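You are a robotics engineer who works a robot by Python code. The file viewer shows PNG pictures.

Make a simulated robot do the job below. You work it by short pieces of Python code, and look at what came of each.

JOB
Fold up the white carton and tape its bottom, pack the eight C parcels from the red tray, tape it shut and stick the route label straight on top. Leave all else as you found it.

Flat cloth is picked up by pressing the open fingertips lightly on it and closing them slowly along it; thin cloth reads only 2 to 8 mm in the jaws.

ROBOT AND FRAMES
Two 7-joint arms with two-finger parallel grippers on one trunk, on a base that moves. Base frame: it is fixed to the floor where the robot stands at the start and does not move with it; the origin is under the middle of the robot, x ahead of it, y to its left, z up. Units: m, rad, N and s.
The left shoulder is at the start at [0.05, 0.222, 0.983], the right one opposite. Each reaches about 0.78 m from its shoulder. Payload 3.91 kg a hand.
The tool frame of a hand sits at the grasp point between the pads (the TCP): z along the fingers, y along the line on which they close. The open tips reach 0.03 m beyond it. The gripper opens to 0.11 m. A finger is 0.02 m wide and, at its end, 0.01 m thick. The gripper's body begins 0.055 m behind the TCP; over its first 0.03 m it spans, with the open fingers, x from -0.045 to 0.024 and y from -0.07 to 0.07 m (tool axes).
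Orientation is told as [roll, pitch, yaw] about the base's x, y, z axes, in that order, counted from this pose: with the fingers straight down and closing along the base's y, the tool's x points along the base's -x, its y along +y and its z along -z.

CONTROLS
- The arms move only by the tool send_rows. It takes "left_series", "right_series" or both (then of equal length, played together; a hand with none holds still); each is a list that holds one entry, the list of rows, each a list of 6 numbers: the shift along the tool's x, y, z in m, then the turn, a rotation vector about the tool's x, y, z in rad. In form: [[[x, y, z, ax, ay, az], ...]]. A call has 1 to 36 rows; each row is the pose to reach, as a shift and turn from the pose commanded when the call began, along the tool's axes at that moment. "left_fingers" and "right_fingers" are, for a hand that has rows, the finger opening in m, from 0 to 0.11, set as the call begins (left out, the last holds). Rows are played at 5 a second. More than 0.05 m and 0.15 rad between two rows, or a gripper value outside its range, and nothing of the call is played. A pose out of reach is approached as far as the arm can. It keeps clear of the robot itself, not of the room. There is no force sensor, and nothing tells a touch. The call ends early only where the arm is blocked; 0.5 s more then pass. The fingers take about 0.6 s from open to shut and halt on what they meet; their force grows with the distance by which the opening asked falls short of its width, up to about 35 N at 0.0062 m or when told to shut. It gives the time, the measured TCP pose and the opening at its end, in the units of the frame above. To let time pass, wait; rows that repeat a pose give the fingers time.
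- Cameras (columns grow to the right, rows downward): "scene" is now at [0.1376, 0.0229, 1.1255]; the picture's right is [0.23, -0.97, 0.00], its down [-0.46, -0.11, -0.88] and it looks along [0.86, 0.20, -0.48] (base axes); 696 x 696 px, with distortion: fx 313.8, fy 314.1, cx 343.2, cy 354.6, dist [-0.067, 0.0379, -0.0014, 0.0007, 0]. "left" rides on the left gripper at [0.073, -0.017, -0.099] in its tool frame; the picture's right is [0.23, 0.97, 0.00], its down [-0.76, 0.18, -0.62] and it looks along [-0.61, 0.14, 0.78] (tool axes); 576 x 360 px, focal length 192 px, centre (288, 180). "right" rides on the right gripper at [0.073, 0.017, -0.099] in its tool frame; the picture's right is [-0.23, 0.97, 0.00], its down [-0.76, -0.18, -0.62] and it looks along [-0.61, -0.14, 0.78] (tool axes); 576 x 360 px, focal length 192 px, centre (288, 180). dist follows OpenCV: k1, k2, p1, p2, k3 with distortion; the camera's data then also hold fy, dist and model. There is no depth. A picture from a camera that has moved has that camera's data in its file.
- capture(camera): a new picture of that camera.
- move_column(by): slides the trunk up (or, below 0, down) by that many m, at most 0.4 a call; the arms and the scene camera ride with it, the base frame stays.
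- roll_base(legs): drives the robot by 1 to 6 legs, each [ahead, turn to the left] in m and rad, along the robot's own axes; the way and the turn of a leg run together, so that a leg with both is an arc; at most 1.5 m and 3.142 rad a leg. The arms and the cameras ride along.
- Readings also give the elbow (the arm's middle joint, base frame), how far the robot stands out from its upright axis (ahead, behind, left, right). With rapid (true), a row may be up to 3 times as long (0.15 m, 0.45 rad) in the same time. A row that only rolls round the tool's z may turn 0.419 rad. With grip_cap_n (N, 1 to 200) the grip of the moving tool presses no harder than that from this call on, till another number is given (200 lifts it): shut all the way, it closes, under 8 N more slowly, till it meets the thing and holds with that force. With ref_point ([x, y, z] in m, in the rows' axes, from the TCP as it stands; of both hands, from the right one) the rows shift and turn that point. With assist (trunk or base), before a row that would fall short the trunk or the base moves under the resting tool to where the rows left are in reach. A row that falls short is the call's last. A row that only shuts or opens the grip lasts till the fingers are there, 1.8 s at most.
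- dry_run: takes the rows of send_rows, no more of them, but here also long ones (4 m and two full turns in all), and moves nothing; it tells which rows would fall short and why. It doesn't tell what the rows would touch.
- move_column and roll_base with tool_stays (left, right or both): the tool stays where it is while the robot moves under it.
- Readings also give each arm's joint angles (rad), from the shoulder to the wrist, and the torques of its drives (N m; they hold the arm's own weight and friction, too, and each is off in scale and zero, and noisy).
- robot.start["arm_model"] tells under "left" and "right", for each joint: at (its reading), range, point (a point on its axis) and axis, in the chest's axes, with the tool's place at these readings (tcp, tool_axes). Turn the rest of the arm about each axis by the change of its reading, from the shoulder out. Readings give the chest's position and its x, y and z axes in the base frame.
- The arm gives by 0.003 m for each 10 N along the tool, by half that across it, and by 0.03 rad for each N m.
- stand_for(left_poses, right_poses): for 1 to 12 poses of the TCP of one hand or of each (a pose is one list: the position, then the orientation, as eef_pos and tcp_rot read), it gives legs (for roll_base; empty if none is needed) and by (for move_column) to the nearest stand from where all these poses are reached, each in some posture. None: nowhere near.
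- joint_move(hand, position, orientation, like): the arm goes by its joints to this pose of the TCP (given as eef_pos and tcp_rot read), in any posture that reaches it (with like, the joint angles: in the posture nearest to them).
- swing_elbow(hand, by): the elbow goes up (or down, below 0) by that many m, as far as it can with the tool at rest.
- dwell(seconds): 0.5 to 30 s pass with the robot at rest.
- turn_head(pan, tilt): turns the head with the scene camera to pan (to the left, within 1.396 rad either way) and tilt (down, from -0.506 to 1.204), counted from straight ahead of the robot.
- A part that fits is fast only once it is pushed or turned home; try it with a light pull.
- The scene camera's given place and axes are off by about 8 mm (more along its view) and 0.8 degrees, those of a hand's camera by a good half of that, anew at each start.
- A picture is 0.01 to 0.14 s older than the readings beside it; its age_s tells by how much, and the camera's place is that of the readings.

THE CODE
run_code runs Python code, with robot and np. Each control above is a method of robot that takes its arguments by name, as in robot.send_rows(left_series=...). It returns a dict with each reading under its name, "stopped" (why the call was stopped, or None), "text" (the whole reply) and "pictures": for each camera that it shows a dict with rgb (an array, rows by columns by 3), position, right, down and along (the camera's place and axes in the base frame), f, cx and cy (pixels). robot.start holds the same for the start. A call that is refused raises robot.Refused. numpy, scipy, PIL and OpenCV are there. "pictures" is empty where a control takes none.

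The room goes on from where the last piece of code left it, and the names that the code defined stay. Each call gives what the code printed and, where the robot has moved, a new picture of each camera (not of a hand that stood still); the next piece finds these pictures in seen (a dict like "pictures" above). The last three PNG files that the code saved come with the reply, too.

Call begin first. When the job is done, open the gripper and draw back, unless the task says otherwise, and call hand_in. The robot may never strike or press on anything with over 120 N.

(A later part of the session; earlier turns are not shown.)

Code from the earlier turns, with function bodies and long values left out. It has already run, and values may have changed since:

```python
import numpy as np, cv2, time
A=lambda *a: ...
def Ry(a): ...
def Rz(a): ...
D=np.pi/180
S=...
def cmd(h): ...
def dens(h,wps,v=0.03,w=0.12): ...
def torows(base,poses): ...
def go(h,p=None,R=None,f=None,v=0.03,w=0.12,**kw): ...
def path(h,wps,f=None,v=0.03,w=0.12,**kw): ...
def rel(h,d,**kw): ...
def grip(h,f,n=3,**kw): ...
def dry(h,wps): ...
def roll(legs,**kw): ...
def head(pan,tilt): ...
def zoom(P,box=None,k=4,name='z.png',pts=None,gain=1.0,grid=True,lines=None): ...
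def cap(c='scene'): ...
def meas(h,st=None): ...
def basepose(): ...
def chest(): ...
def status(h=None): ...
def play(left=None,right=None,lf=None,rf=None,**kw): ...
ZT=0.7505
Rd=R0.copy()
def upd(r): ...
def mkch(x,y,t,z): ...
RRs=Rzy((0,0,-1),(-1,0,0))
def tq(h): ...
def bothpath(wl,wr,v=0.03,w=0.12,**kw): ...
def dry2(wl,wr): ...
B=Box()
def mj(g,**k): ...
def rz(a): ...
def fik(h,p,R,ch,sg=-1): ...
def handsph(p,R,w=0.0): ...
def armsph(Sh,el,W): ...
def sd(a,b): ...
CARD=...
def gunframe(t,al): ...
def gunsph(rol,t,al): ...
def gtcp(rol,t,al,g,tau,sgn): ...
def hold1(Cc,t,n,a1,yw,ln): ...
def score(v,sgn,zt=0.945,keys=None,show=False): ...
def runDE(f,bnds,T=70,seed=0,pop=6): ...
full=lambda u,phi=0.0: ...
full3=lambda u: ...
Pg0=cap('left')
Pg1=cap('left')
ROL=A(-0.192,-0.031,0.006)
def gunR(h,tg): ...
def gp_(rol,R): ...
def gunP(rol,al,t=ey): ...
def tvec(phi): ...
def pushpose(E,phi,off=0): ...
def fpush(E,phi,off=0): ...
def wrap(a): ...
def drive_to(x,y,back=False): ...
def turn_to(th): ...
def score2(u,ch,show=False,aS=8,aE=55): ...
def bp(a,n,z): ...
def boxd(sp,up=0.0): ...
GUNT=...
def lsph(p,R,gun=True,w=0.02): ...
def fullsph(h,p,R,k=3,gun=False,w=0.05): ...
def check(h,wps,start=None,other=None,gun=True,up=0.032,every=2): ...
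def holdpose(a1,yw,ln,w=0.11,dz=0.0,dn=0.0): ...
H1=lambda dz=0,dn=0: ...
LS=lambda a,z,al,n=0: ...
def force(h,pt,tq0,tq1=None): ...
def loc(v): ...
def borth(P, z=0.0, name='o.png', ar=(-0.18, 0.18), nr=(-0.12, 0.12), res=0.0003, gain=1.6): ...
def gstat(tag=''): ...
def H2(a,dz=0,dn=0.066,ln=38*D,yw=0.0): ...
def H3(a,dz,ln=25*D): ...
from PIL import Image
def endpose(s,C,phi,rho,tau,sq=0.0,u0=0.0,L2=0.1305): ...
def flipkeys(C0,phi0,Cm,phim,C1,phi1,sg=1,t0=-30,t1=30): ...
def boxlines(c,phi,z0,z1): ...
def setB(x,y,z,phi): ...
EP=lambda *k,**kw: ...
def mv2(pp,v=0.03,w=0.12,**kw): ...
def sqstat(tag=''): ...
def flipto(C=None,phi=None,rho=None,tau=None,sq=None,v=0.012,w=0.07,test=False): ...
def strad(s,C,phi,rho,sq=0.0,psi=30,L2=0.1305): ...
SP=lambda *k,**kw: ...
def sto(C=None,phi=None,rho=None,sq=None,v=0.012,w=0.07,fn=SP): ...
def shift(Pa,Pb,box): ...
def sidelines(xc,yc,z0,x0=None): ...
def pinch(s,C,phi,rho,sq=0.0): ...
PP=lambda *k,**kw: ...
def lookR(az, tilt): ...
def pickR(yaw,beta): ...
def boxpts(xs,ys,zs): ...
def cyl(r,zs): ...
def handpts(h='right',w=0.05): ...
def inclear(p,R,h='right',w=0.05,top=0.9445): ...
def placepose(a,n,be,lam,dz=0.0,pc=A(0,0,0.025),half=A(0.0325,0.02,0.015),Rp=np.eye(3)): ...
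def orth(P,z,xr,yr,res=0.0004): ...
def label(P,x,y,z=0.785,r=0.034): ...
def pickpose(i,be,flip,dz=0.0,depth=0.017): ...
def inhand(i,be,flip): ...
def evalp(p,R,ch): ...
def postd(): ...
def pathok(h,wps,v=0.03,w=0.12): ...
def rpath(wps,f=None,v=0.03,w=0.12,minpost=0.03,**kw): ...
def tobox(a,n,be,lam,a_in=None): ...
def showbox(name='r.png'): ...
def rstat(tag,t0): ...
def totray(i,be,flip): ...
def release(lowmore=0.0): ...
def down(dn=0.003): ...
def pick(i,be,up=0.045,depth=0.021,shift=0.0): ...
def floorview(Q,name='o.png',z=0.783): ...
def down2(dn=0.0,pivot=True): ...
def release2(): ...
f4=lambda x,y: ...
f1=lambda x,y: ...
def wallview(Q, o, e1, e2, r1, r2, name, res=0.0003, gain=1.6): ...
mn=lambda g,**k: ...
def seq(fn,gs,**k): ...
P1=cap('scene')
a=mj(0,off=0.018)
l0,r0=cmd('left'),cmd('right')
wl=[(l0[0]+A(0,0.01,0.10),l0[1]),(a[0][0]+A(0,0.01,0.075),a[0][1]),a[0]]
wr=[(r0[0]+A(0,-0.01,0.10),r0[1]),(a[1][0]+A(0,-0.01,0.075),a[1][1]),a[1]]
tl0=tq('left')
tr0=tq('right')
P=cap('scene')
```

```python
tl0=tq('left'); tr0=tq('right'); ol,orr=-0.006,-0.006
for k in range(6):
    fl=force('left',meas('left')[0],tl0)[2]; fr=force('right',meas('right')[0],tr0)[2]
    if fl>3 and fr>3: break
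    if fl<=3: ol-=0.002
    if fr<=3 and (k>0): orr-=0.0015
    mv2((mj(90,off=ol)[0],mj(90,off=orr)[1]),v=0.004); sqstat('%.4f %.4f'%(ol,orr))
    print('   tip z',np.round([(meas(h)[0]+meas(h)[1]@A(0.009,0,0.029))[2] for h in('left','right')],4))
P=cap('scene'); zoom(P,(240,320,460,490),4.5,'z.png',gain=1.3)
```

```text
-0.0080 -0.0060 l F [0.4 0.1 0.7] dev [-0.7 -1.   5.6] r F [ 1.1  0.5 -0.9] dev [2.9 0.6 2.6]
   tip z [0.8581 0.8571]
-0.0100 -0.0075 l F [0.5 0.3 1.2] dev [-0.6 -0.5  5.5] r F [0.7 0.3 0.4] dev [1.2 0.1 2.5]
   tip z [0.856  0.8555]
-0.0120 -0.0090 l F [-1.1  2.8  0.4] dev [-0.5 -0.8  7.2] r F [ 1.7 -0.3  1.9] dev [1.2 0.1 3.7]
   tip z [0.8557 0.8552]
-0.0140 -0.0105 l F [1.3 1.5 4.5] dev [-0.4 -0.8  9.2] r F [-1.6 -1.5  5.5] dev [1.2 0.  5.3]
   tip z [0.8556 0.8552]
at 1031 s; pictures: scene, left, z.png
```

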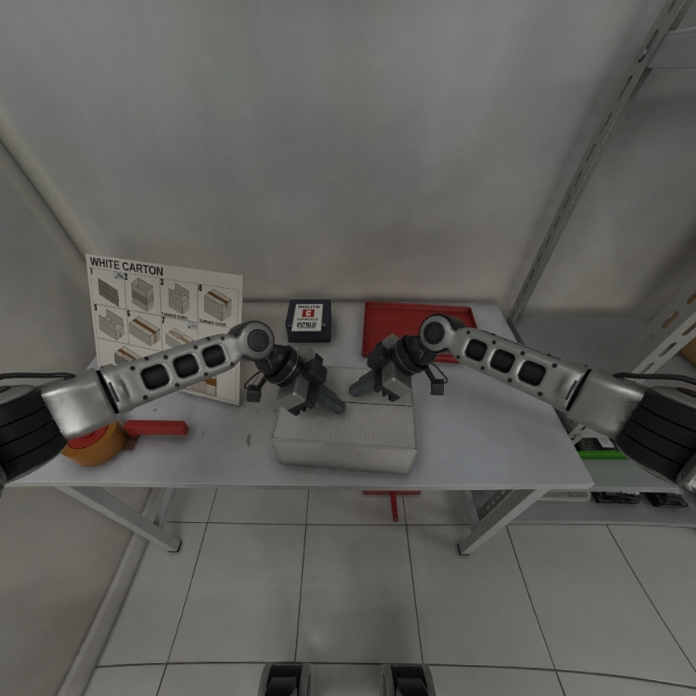

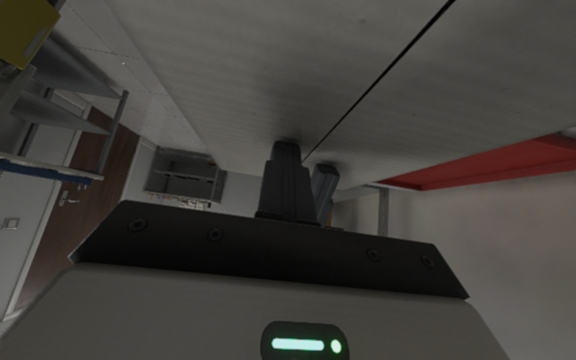

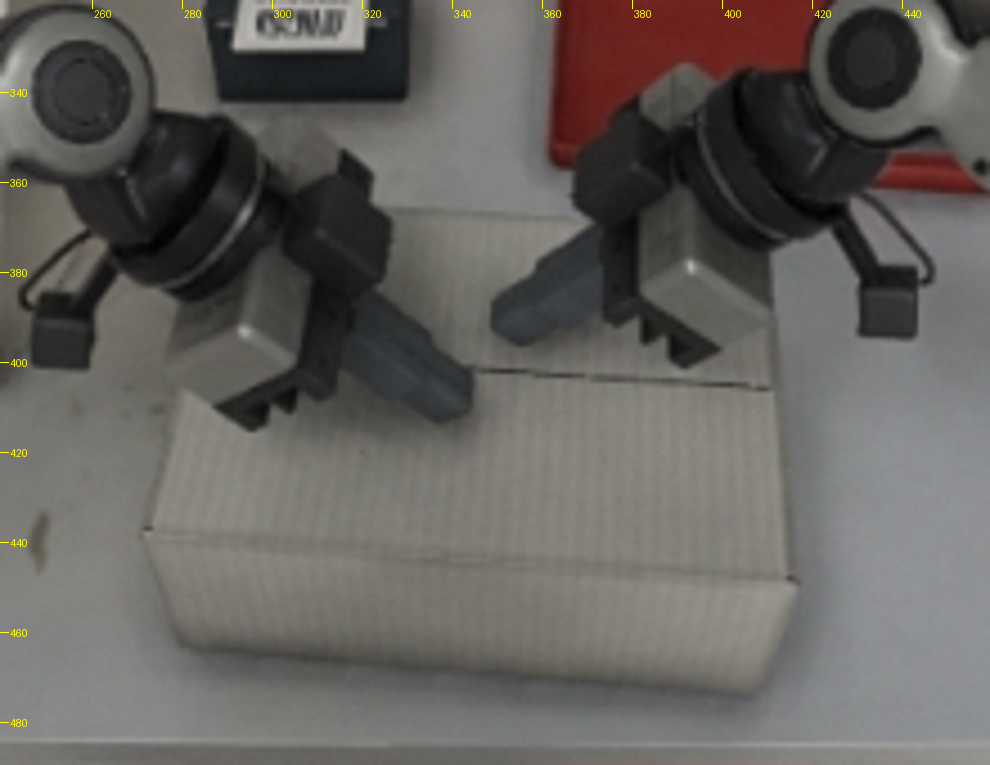

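```python
upd(robot.dwell(seconds=10))
Pflat=cap('scene')
mv2(mj(90,off=-0.004),v=0.004); seq(mj,[86,82,78,74,70,66,62,58])
l0,r0=cmd('left'),cmd('right')
bothpath([(l0[0]+A(0,0.02,0.06),l0[1]),(A(0.62,0.12,1.0),Rz(-45*D)@Rd),(A(0.61,0.22,1.0),Rd)],[(r0[0]+A(0,-0.02,0.06),r0[1]),(A(0.72,-0.28,1.02),Rz(45*D)@Rd),(A(0.70,-0.27,1.06),lookR(190,15))],v=0.03)
P=cap('scene'); zoom(P,(240,320,460,490),4.5,'z.png',gain=1.3,lines=boxlines(B.c,B.phi,ZT,0.8565)); borth(Pflat,0.0,'o.png')
for st in[(0.3125,-0.335,0.84,1.2),(0.3125,-0.335,0.88,1.2),(0.3125,-0.335,0.88,1.24),(0.3125,-0.335,0.88,1.16),(0.3125,-0.31,0.88,1.2),(0.3125,-0.335,0.93,1.2)]:
    print(st); print(score2((0.04,-0.38,0.45),mkch(*st),show=True))
```

```text
(0.3125, -0.335, 0.84, 1.2)
0 [ 1.05 -0.05 -1.95  1.9  -0.66 -1.16 -1.3 ] 0.35 0.366 [-0.033 -0.008  0.02   0.035  0.045  0.056]
1 [ 1.14 -0.03 -1.81  2.03 -0.48 -1.19 -1.43] 0.37 0.368 [-0.08  -0.042 -0.003  0.027  0.04   0.035]
2 [ 1.14  0.13 -1.75  2.05 -0.49 -1.04 -1.44] 0.46 0.326 [-0.05  -0.019  0.013  0.025  0.037  0.039]
3 [ 1.05  0.5  -1.5   1.87 -0.59 -0.43 -0.85] 0.65 0.175 [-0.056 -0.056 -0.056 -0.056 -0.056 -0.056]
4 [ 1.19  0.52 -1.61  1.22 -2.33 -0.37  1.45] 0.53 0.073 [-0.019 -0.019 -0.019 -0.019 -0.019 -0.019]
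5 [ 1.09  0.41 -1.61  0.96 -2.48 -0.53  1.55] 0.38 0.049 [0.016 0.016 0.016 0.016 0.016 0.016]
R [ 1.3   0.48 -1.61  1.23  1.83 -1.46  1.24] [-0.04  0.09  0.24  0.39  0.54  0.66] [-0.08  -0.042 -0.003  0.025  0.037  0.035] 0.11
0.03717988046583543
(0.3125, -0.335, 0.88, 1.2)
0 [ 1.05 -0.08 -1.95  1.88 -0.65 -1.13 -1.3 ] 0.32 0.366 [-0.034 -0.006  0.025  0.039  0.047  0.057]
1 [ 1.14 -0.06 -1.81  2.01 -0.48 -1.15 -1.43] 0.34 0.368 [-0.081 -0.041 -0.001  0.032  0.041  0.035]
2 [ 1.14  0.09 -1.75  2.03 -0.48 -1.01 -1.43] 0.49 0.326 [-0.051 -0.018  0.014  0.029  0.041  0.044]
3 [ 1.06  0.45 -1.52  1.83 -0.6  -0.41 -0.84] 0.68 0.175 [-0.056 -0.056 -0.056 -0.056 -0.056 -0.056]
4 [ 1.2   0.45 -1.63  1.17 -2.38 -0.38  1.51] 0.48 0.073 [-0.019 -0.019 -0.019 -0.019 -0.019 -0.019]
5 [ 1.1   0.34 -1.63  0.89 -2.52 -0.56  1.6 ] 0.35 0.049 [0.016 0.016 0.016 0.016 0.016 0.016]
R [ 1.29  0.55 -1.6   1.28  1.83 -1.45  1.27] [-0.05  0.08  0.24  0.4   0.55  0.66] [-0.081 -0.041 -0.001  0.029  0.041  0.035] 0.11
0.04071105207102548
(0.3125, -0.335, 0.88, 1.24)
0 [ 0.99 -0.08 -2.02  1.77 -0.76 -1.11 -1.2 ] 0.32 0.366 [-0.026 -0.004  0.019  0.033  0.048  0.062]
1 [ 1.08 -0.06 -1.9   1.93 -0.6  -1.12 -1.35] 0.35 0.368 [-0.061 -0.027  0.008  0.03   0.037  0.035]
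2 [ 1.08  0.09 -1.83  1.95 -0.62 -0.98 -1.34] 0.5 0.326 [-0.036 -0.007  0.011  0.026  0.038  0.04 ]
3 [ 1.    0.44 -1.56  1.75 -0.86 -0.4  -0.62] 0.77 0.175 [-0.056 -0.056 -0.056 -0.056 -0.056 -0.056]
4 [ 1.13  0.4  -1.63  1.05 -2.42 -0.47  1.5 ] 0.45 0.073 [-0.019 -0.019 -0.019 -0.019 -0.019 -0.019]
5 [ 1.03  0.24 -1.63  0.67 -2.56 -0.68  1.62] 0.3 0.049 [0.016 0.016 0.016 0.016 0.016 0.016]
R [ 1.21  0.51 -1.61  1.2   1.79 -1.41  1.21] [0.04 0.16 0.3  0.45 0.6  0.66] [-0.061 -0.027  0.008  0.026  0.037  0.035] 0.11
0.036642405123149736
(0.3125, -0.335, 0.88, 1.16)
0 [ 1.11 -0.08 -1.87  1.96 -0.54 -1.16 -1.38] 0.32 0.366 [-0.057 -0.015  0.023  0.039  0.043  0.048]
1 [ 1.2  -0.07 -1.72  2.06 -0.35 -1.19 -1.51] 0.33 0.368 [-0.077 -0.044 -0.009  0.019  0.037  0.039]
2 [ 1.2   0.08 -1.67  2.08 -0.34 -1.04 -1.52] 0.43 0.326 [-0.054 -0.023  0.009  0.034  0.041  0.047]
3 [ 1.13  0.46 -1.47  1.89 -0.35 -0.44 -1.02] 0.62 0.175 [-0.056 -0.056 -0.056 -0.056 -0.056 -0.056]
4 [ 1.28  0.5  -1.62  1.26 -2.37 -0.31  1.54] 0.49 0.073 [-0.019 -0.019 -0.019 -0.019 -0.019 -0.019]
5 [ 1.17  0.41 -1.62  1.04 -2.49 -0.46  1.6 ] 0.38 0.049 [0.016 0.016 0.016 0.016 0.016 0.016]
R [ 1.36  0.58 -1.59  1.35  1.87 -1.51  1.31] [-0.14  0.01  0.17  0.34  0.5   0.65] [-0.077 -0.044 -0.009  0.019  0.037  0.039] 0.11
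0.037203145927177474
(0.3125, -0.31, 0.88, 1.2)
0 [ 0.85 -0.09 -1.84  1.85 -0.71 -1.06 -1.48] 0.31 0.366 [-0.045 -0.007  0.027  0.035  0.045  0.056]
1 [ 0.93 -0.1  -1.71  1.98 -0.53 -1.11 -1.64] 0.3 0.368 [-0.085 -0.043 -0.001  0.028  0.037  0.032]
2 [ 1.14  0.01 -1.78  2.01 -0.48 -1.08 -1.43] 0.41 0.326 [-0.056 -0.02   0.014  0.033  0.044  0.047]
3 [ 1.07  0.42 -1.56  1.87 -0.58 -0.49 -0.86] 0.65 0.175 [-0.056 -0.056 -0.056 -0.056 -0.056 -0.056]
4 [ 1.2   0.47 -1.65  1.27 -2.16 -0.34  1.28] 0.7 0.073 [-0.019 -0.019 -0.019 -0.019 -0.019 -0.019]
5 [ 1.1   0.37 -1.65  1.02 -2.37 -0.49  1.43] 0.5 0.049 [0.016 0.016 0.016 0.016 0.016 0.016]
R [ 1.27  0.64 -1.59  1.4   1.81 -1.44  1.29] [-0.09  0.06  0.22  0.39  0.56  0.65] [-0.085 -0.043 -0.001  0.028  0.037  0.032] 0.11
0.03742723593650527
(0.3125, -0.335, 0.93, 1.2)
0 [ 0.85 -0.05 -1.81  1.85 -0.7  -0.96 -1.48] 0.35 0.366 [-0.039 -0.004  0.03   0.039  0.048  0.058]
1 [ 1.14 -0.1  -1.82  1.98 -0.47 -1.11 -1.43] 0.31 0.368 [-0.08  -0.039  0.002  0.032  0.041  0.036]
2 [ 1.14  0.05 -1.76  2.   -0.48 -0.97 -1.43] 0.45 0.326 [-0.051 -0.017  0.017  0.034  0.044  0.047]
3 [ 1.08  0.39 -1.53  1.78 -0.61 -0.38 -0.82] 0.73 0.175 [-0.056 -0.056 -0.056 -0.056 -0.056 -0.056]
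4 [ 1.22  0.37 -1.64  1.09 -2.45 -0.41  1.59] 0.41 0.073 [-0.019 -0.019 -0.019 -0.019 -0.019 -0.019]
5 [ 1.11  0.24 -1.65  0.79 -2.56 -0.59  1.66] 0.3 0.049 [0.016 0.016 0.016 0.016 0.016 0.016]
R [ 1.27  0.63 -1.58  1.35  1.82 -1.44  1.29] [-0.07  0.08  0.24  0.4   0.56  0.66] [-0.08  -0.039  0.002  0.032  0.041  0.036] 0.11
0.0411798595307998
at 1048 s; pictures: scene, right, left, z.png, o.png
```

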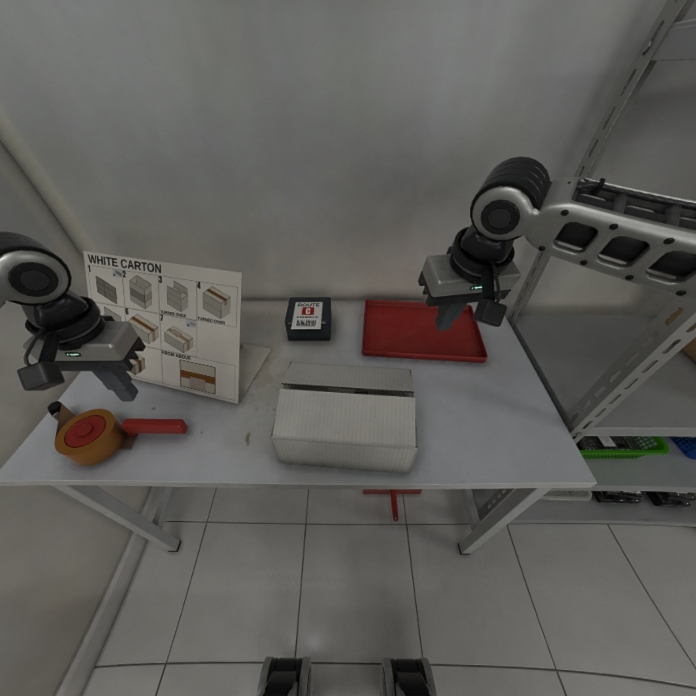

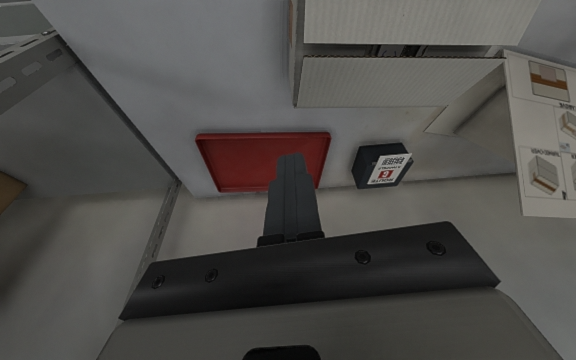

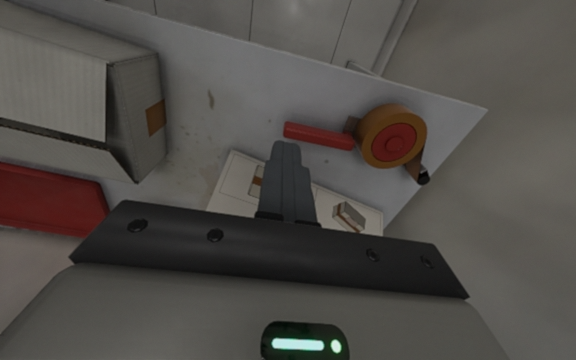

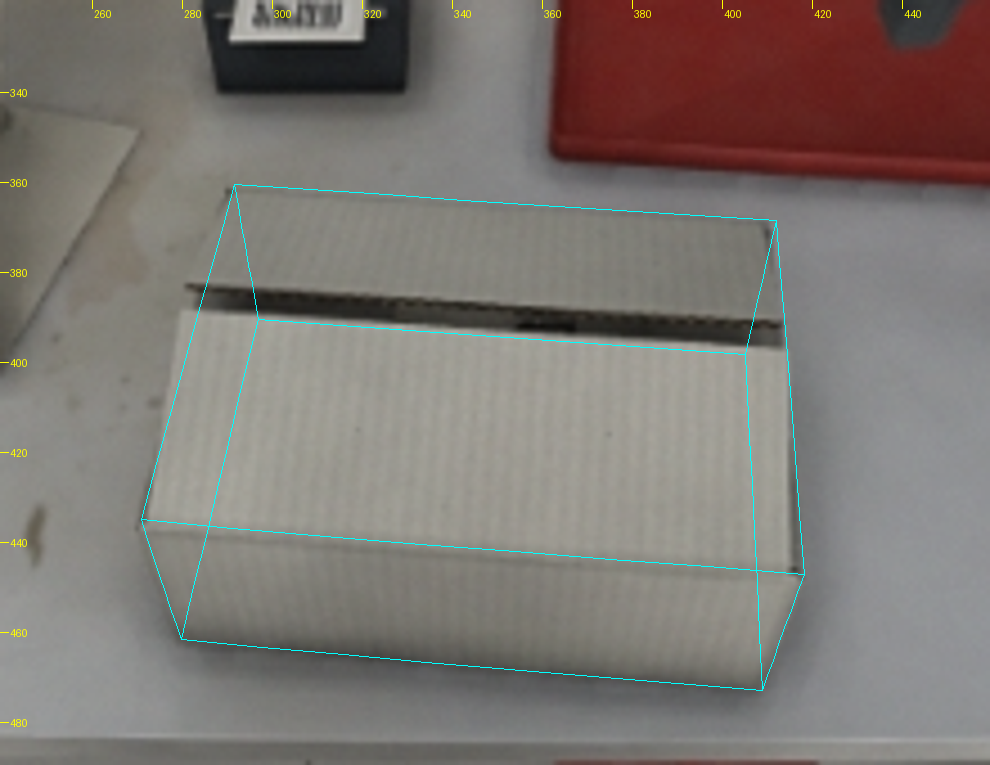

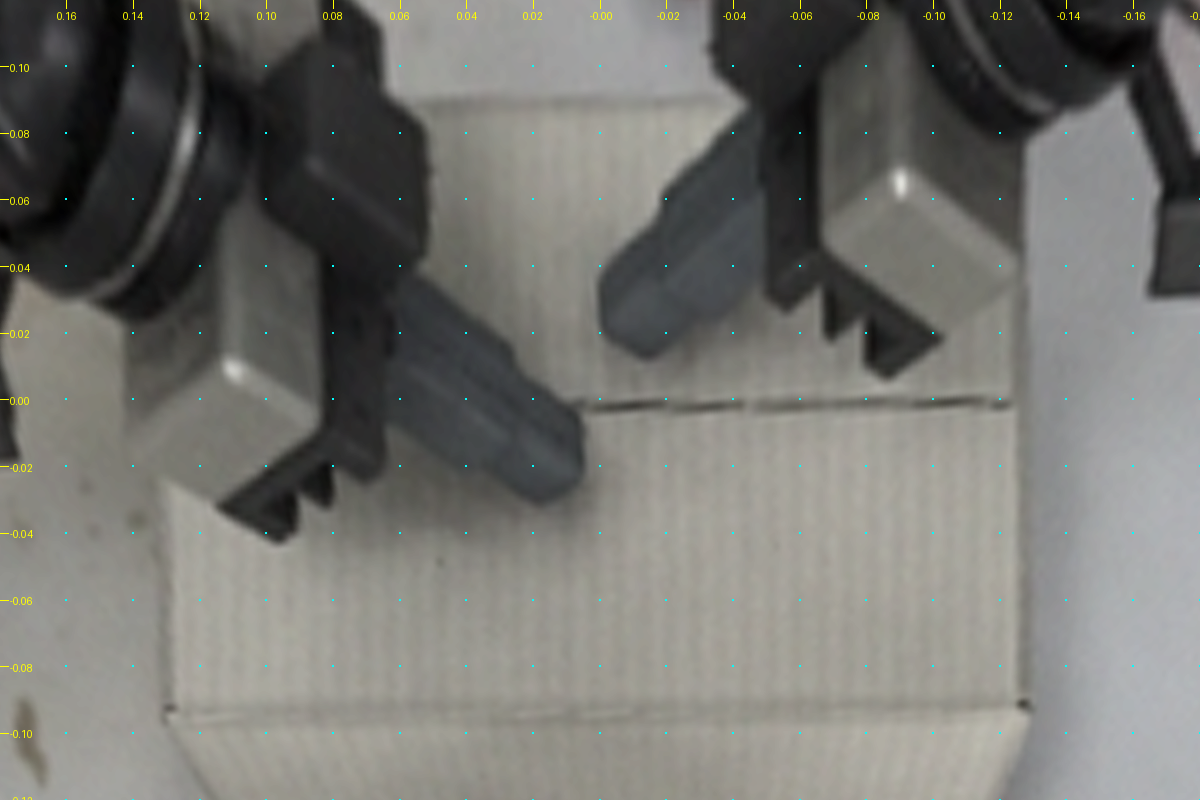

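```python
for k,v in list(globals().items())+[('S.'+k,v) for k,v in vars(S).items()]:
    if isinstance(v,dict) and 'rgb' in v and 'st' in v:
        st=v['st']
        if 300<st['time_s']<565: print(k,v['cam'],st['time_s'],st['left_width'],np.round(meas('left',st)[0],3))
print(GUNT)
wl=[(A(0.63,0.28,0.97),Rz(-45*D)@RRs),(A(0.6725,0.33,0.90),RRs),(A(0.6725,0.33,0.874),RRs)]
check('left',wl,gun=False)
if 'every' in dry('left',wl)['text']: path('left',wl,f=0.055)
play(left=[cmd('left')]); G1=cap('left'); zoom(G1,None,1.7,'l.png',gain=1.5,pts=[A(0.6725,0.33,0.784),A(0.6725,0.33,0.784)+RRs@ROL]); status('left')
```

```text
Pb2 right 315.4 0.0599 [0.58  0.121 1.021]
Pg0 left 325.3 0.0216 [0.673 0.33  0.785]
Pg1 left 326.7 0.0216 [0.673 0.33  0.825]
Ptray right 410.2 0.0216 [ 0.662 -0.28   1.088]
[[ 0.09    0.      0.006   0.017 ]
 [ 0.0533  0.      0.006   0.017 ]
 [ 0.0167  0.      0.006   0.017 ]
 [-0.02    0.      0.006   0.017 ]
 [-0.088   0.029   0.004   0.056 ]
 [-0.192  -0.031   0.006   0.0115]
 [-0.15   -0.005   0.006   0.018 ]]
left 15 min margin,other,box,card,post [0.297 0.353 0.2   0.11  0.781] at [ 0  0  0 14  0]
every row is in reach
left p [0.672  0.3299 0.8771] z [ 0. -0. -1.] y [-1. -0.  0.] w 0.0552 err mm [-0.5 -0.1  3.1] deg [-0.1 -0.   0.1] 
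   q [1.145, 1.033, -1.491, 1.183, 1.475, -1.222, 1.728] elb [0.401 0.353 1.166] tq [11.31, 3.56, 5.98, 0.75, 0.14, 0.02, 0.04]
t 1052.2 base [ 0.1979 -0.1116  0.005 ] chest z 1.2354
at 1052 s; pictures: scene, left, l.png
```

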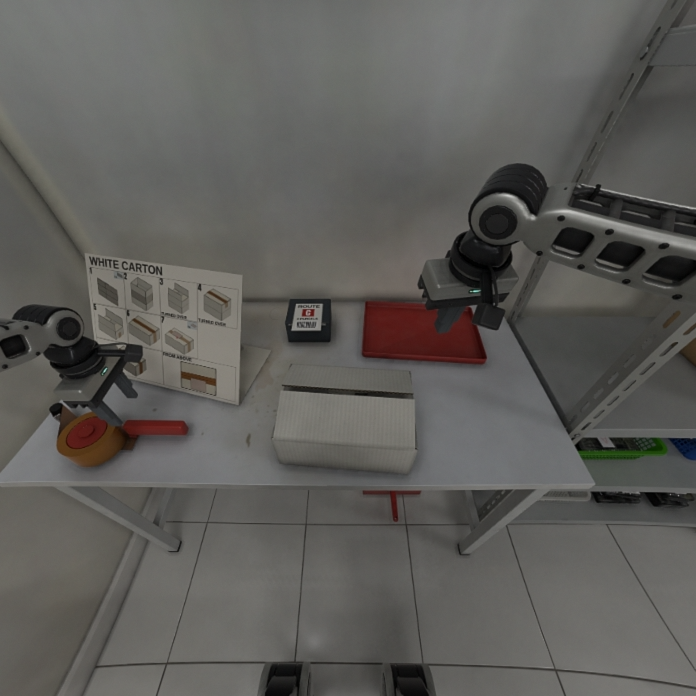

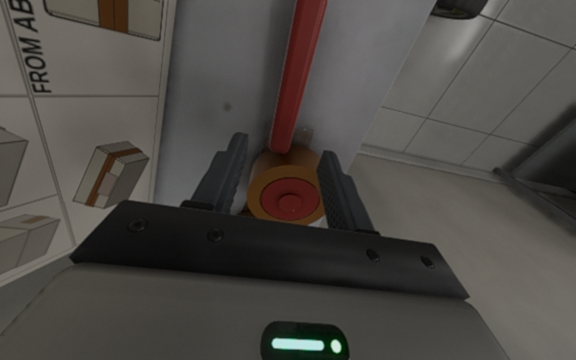

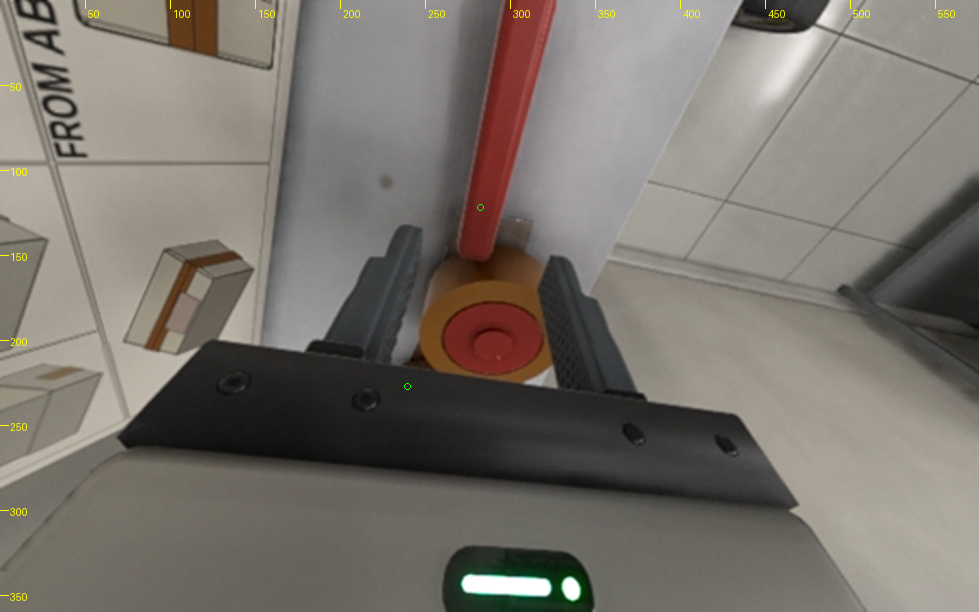

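```python
go('left',A(0.6725,0.33,0.784),RRs,v=0.012)
e=meas('left')[0]-A(0.6728,0.33,0.785); print(e)
if np.abs(e).max()>0.001: go('left',cmd('left')[0]-e,v=0.004)
grip('left',0,n=5,grip_cap_n=200); G2=cap('left'); status('left')
Image.fromarray(np.clip(np.hstack([Pg0['rgb'][:260,160:420],G2['rgb'][:260,160:420]])*1.6,0,255).astype('uint8')).resize((1040,520),Image.BICUBIC).save('l.png')
rel('left',(0,0,0.04),v=0.01); G3=cap('left')
Image.fromarray(np.clip(np.hstack([Pg1['rgb'][:260,160:420],G3['rgb'][:260,160:420]])*1.6,0,255).astype('uint8')).resize((1040,520),Image.BICUBIC).save('l2.png')
P=cap('scene'); p,R=meas('left'); zoom(P,(20,330,220,490),5,'z.png',gain=1.5,pts=[p+R@ROL,p+R@(ROL+A(0,0,-0.025)),p+R@(ROL+A(0,0,0.025))])
```

```text
[-0.0005 -0.0012  0.0025]
left p [0.6717 0.3309 0.7847] z [ 0. -0. -1.] y [-1. -0. -0.] w 0.0216 err mm [-1.3 -0.3  3.2] deg [-0.2 -0.   0. ] 
   q [0.976, 0.852, -1.471, 0.88, 1.492, -1.052, 1.597] elb [0.421 0.316 1.12 ] tq [11.2, 4.6, 4.64, -0.14, 0.24, -0.04, -0.04]
t 1056.1 base [ 0.1979 -0.1116  0.005 ] chest z 1.2354
at 1057 s; pictures: scene, left, l.png, l2.png, z.png
```

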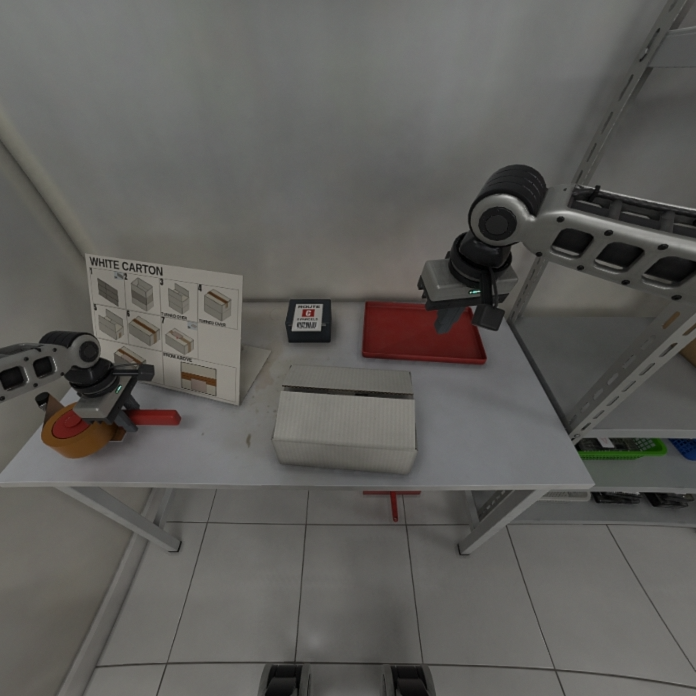

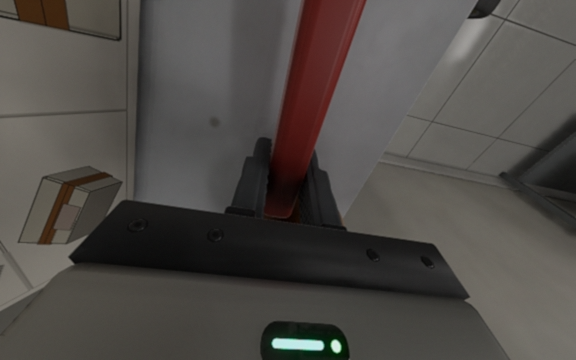

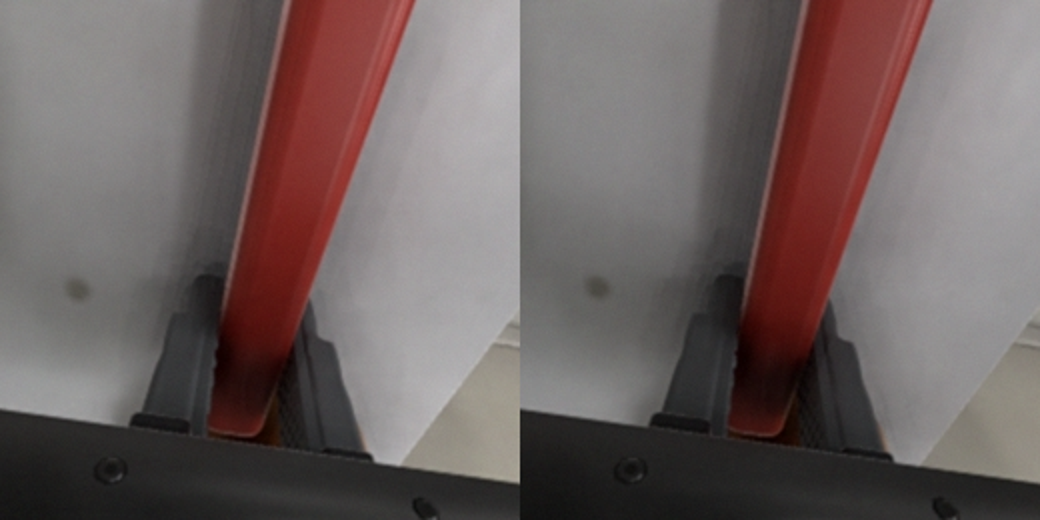

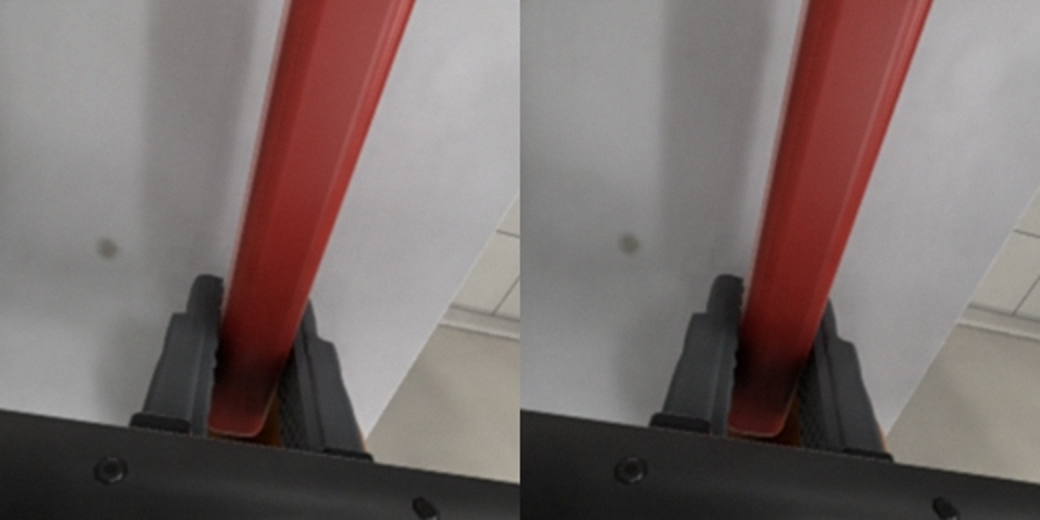

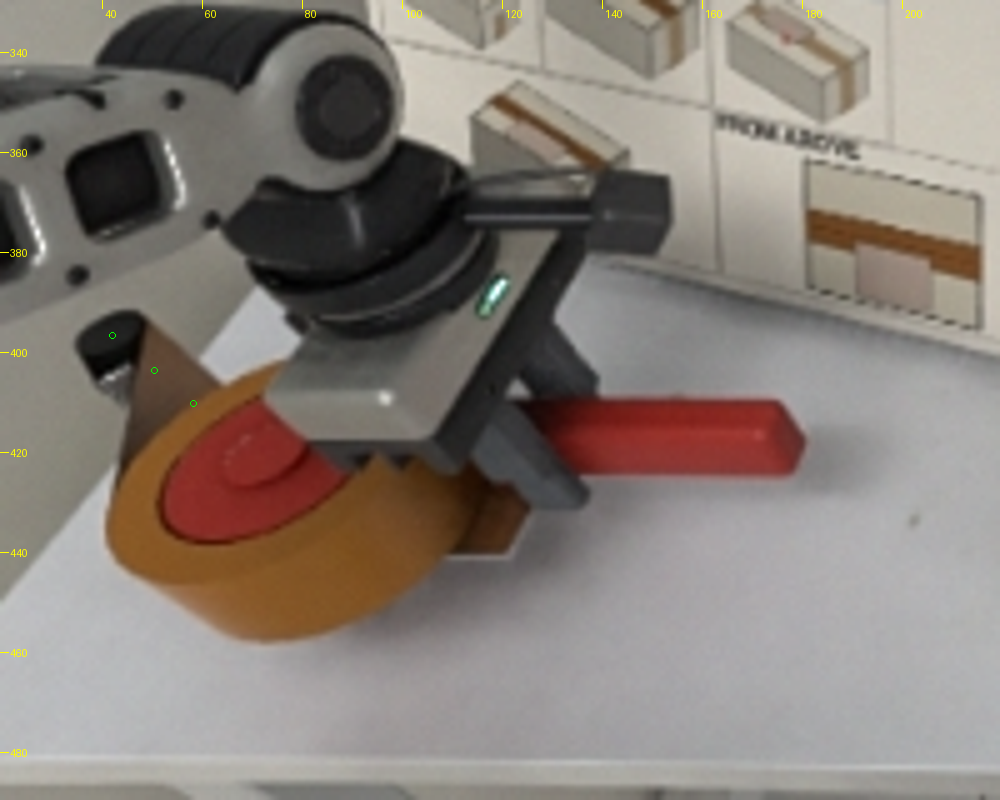

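```python
wl=[(A(0.62,0.30,0.95),RRs),(A(0.55,0.22,1.08),RRs),(A(0.52,0.17,1.10),Rz(-70*D)@RRs),(A(0.54,0.12,1.11),Ry(-15*D)@Rz(-140*D)@RRs),gunP(A(0.60,0.0,1.05),80),gunP(A(0.62,0.04,1.0),50)]
o=check('left',wl,gun=True,up=0.035)
ok1='every' in dry('left',wl[:3])['text']
if ok1 and o[:,1:4].min()>0.03:
    path('left',wl[:3],v=0.03,w=0.1)
    if 'every' in dry('left',wl[3:])['text']: path('left',wl[3:],v=0.03,w=0.1)
status()
```

```text
left 51 min margin,other,box,card,post [-0.192  0.14   0.099  0.107  0.572] at [40 32 50  0 32]
every row is in reach
left hand would fall short: row 2, 3 (row 2: joint 4 at its end (1 is at the shoulder); short by 0.067 m and 1.344 rad; the last pose is in reach with the trunk moved by -0.25 m; with assist the robot looks for a place from which the rows are in reach)
left p [0.5192 0.1685 1.1024] z [-0.  0. -1.] y [-0.34  0.94  0.  ] w 0.0216 err mm [-0.8 -1.5  2.4] deg [ 0.   0.1 -0. ] 
   q [1.36, 1.306, -1.136, 2.271, 1.679, -1.782, 1.314] elb [0.343 0.389 1.229] tq [7.66, 1.31, 7.0, -0.54, -0.05, 0.07, 0.07]
right p [ 0.7004 -0.2703  1.0591] z [ 0.25  0.05 -0.97] y [-0.17  0.99  0.  ] w 0.0 err mm [ 0.4 -0.3 -0.9] deg [ 0.1  0.1 -0.1] 
   q [1.466, 0.703, -1.433, 1.744, 1.306, -1.482, 0.86] elb [ 0.49  -0.515  1.222] tq [17.17, 0.31, 4.2, 0.19, -0.23, 0.3, 0.03]
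t 1062.5 base [ 0.1979 -0.1116  0.005 ] chest z 1.2429
at 1062 s; pictures: scene, left
```

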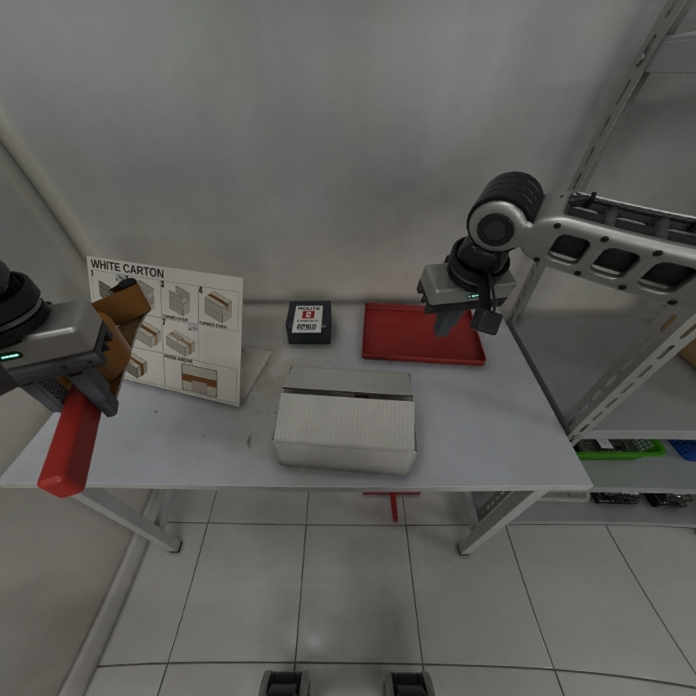

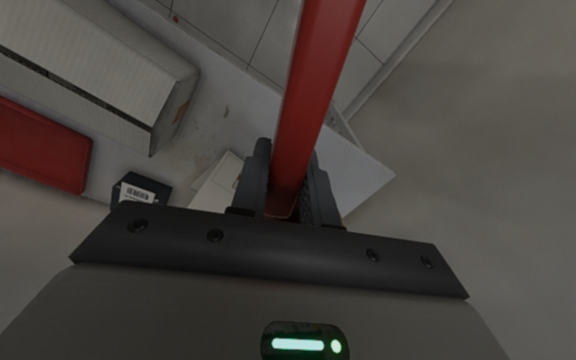

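```python
wl=[(A(0.54,0.08,1.11),Ry(-15*D)@Rz(-140*D)@RRs),gunP(A(0.68,0.08,1.0),90),gunP(A(0.68,0.08,0.97),45)]
o=check('left',wl,gun=True,up=0.035); print([np.round(w[0],3) for w in wl])
if 'every' in dry('left',wl)['text'] and o[:,1:4].min()>0.03: path('left',wl,v=0.03,w=0.1)
status()
```

```text
left 31 min margin,other,box,card,post [-0.01   0.101  0.086  0.117  0.533] at [15 10 28 27 10]
[array([0.54, 0.08, 1.11]), array([0.674, 0.272, 1.031]), array([0.674, 0.194, 1.128])]
left hand would fall short: row 2 (row 2: joint 4 at its end (1 is at the shoulder); short by 0.178 m and 1.1 rad; another posture of the arm reaches the last pose; with assist the robot looks for a place from which the rows are in reach)
left p [0.5192 0.1685 1.1024] z [-0.  0. -1.] y [-0.34  0.94  0.  ] w 0.0216 err mm [-0.8 -1.5  2.4] deg [ 0.   0.1 -0. ] 
   q [1.36, 1.306, -1.136, 2.271, 1.679, -1.782, 1.314] elb [0.343 0.389 1.229] tq [7.66, 1.31, 7.0, -0.54, -0.05, 0.07, 0.07]
right p [ 0.7004 -0.2703  1.0591] z [ 0.25  0.05 -0.97] y [-0.17  0.99  0.  ] w 0.0 err mm [ 0.4 -0.3 -0.9] deg [ 0.1  0.1 -0.1] 
   q [1.466, 0.703, -1.433, 1.744, 1.306, -1.482, 0.86] elb [ 0.49  -0.515  1.222] tq [17.17, 0.31, 4.2, 0.19, -0.23, 0.3, 0.03]
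t 1062.5 base [ 0.1979 -0.1116  0.005 ] chest z 1.2429
at 1062 s; pictures: scene
```

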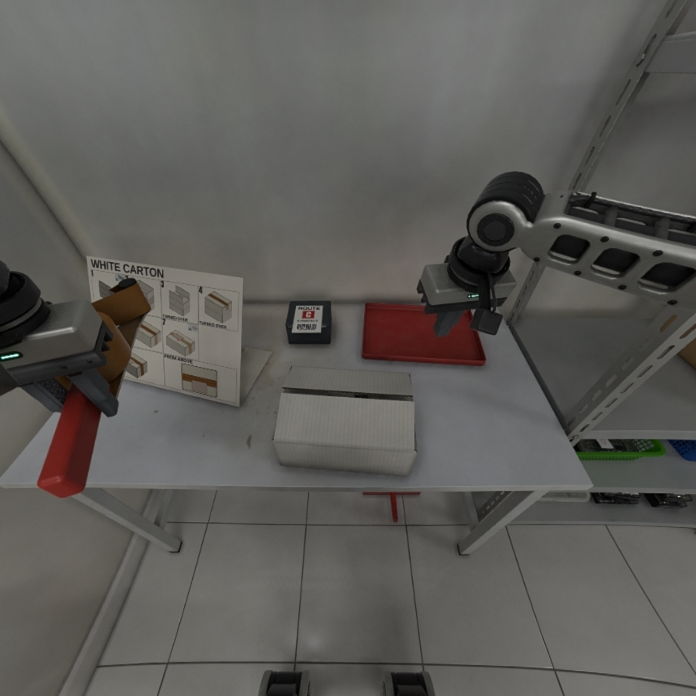

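```python
wl=[(A(0.60,0.24,1.04),Rz(-110*D)@RRs),gunP(A(0.71,0.11,0.98),70),gunP(A(0.72,0.06,0.95),45)]
o=check('left',wl,gun=True,up=0.035); print([np.round(w[0],3) for w in wl]); print(np.round(o[:,0],2))
tr=dens('left',wl,0.04,0.14)
t=robot.dry_run(left_series=[torows(S.cmd['left'],tr)])['text']; print(len(tr),t)
if 'every' in t and o[:,1:4].min()>0.03: path('left',wl,v=0.03,w=0.1)
status()
```

```text
left 28 min margin,other,box,card,post [0.147 0.234 0.065 0.067 0.66 ] at [ 0 27 27  6 27]
[array([0.6 , 0.24, 1.04]), array([0.704, 0.28 , 1.075]), array([0.714, 0.174, 1.108])]
[0.15 0.16 0.18 0.2  0.22 0.24 0.26 0.27 0.29 0.32 0.35 0.37 0.34 0.32 0.3  0.29 0.29 0.29 0.31 0.34 0.38 0.43 0.48 0.55 0.49 0.44 0.4  0.37]
24 every row is in reach
left p [0.7136 0.1732 1.1104] z [ 1. -0.  0.] y [-0.   -0.71  0.71] w 0.0216 err mm [-0.4 -0.7  2.7] deg [-0.  -0.2 -0.2] 
   q [1.063, 1.262, -1.504, 2.15, -0.559, -0.951, -0.461] elb [0.342 0.384 1.193] tq [9.99, 2.37, 8.5, 2.35, -0.99, -0.5, 0.34]
right p [ 0.7002 -0.2688  1.0619] z [ 0.25  0.05 -0.97] y [-0.17  0.98  0.  ] w 0.0 err mm [0.2 1.2 1.9] deg [0.2 0.1 0. ] 
   q [1.47, 0.702, -1.431, 1.742, 1.309, -1.484, 0.86] elb [ 0.49  -0.512  1.22 ] tq [17.31, 0.57, 4.21, 0.15, -0.23, 0.27, 0.05]
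t 1070.2 base [ 0.1979 -0.1116  0.005 ] chest z 1.2433
at 1070 s; pictures: scene, left
```

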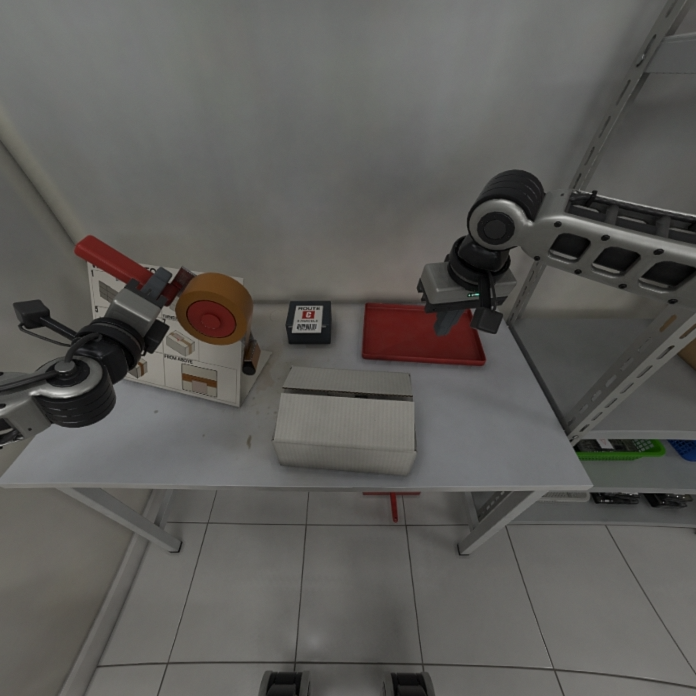

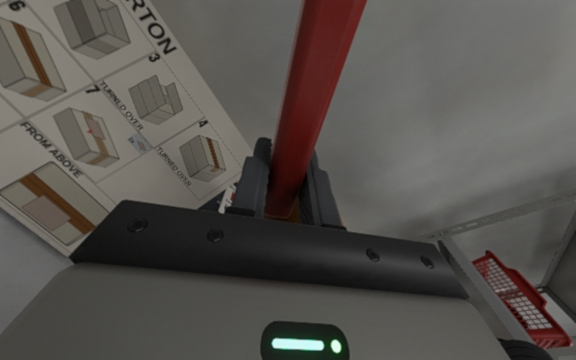

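```python
drive_to(0.262,-0.385,back=True)
turn_to(0.78)
b=basepose(); d=(0.3125-b[0])/np.cos(b[2]); print(d)
roll([[float(min(d,0.08)),0]]); turn_to(0.88); head(-0.45,0.85)
status()
P=cap('scene'); PR=cap('right')
zoom(P,(160,280,460,560),3.3,'z.png',gain=1.3,lines=boxlines(B.c,B.phi,ZT,0.8565)); zoom(PR,None,1.7,'r.png',lines=boxlines(B.c,B.phi,ZT,0.8565),gain=1.5)
```

```text
at [ 0.2666 -0.3805  1.82  ]
at [ 0.2694 -0.3838  0.778 ]
0.060517795888245664
at [ 0.3088 -0.3368  0.878 ]
left p [0.4205 0.2419 1.1093] z [0.64 0.77 0.  ] y [ 0.54 -0.45  0.71] w 0.0216 err mm [-0.2  0.2  0. ] deg [0. 0. 0.] 
   q [1.058, 1.253, -1.497, 2.149, -0.552, -0.963, -0.471] elb [0.022 0.093 1.188] tq [10.04, 2.76, 8.22, 2.31, -1.06, -0.55, 0.35]
right p [ 0.7505 -0.0535  1.061 ] z [ 0.13  0.22 -0.97] y [-0.87  0.5   0.  ] w 0.0 err mm [0.1 0.  0.1] deg [0. 0. 0.] 
   q [1.466, 0.703, -1.426, 1.745, 1.306, -1.487, 0.862] elb [ 0.802 -0.371  1.222] tq [17.21, 0.16, 4.23, 0.2, -0.23, 0.29, 0.04]
t 1085.1 base [ 0.3088 -0.3368  0.878 ] chest z 1.2434
at 1085 s; pictures: scene, right, left, z.png, r.png
```

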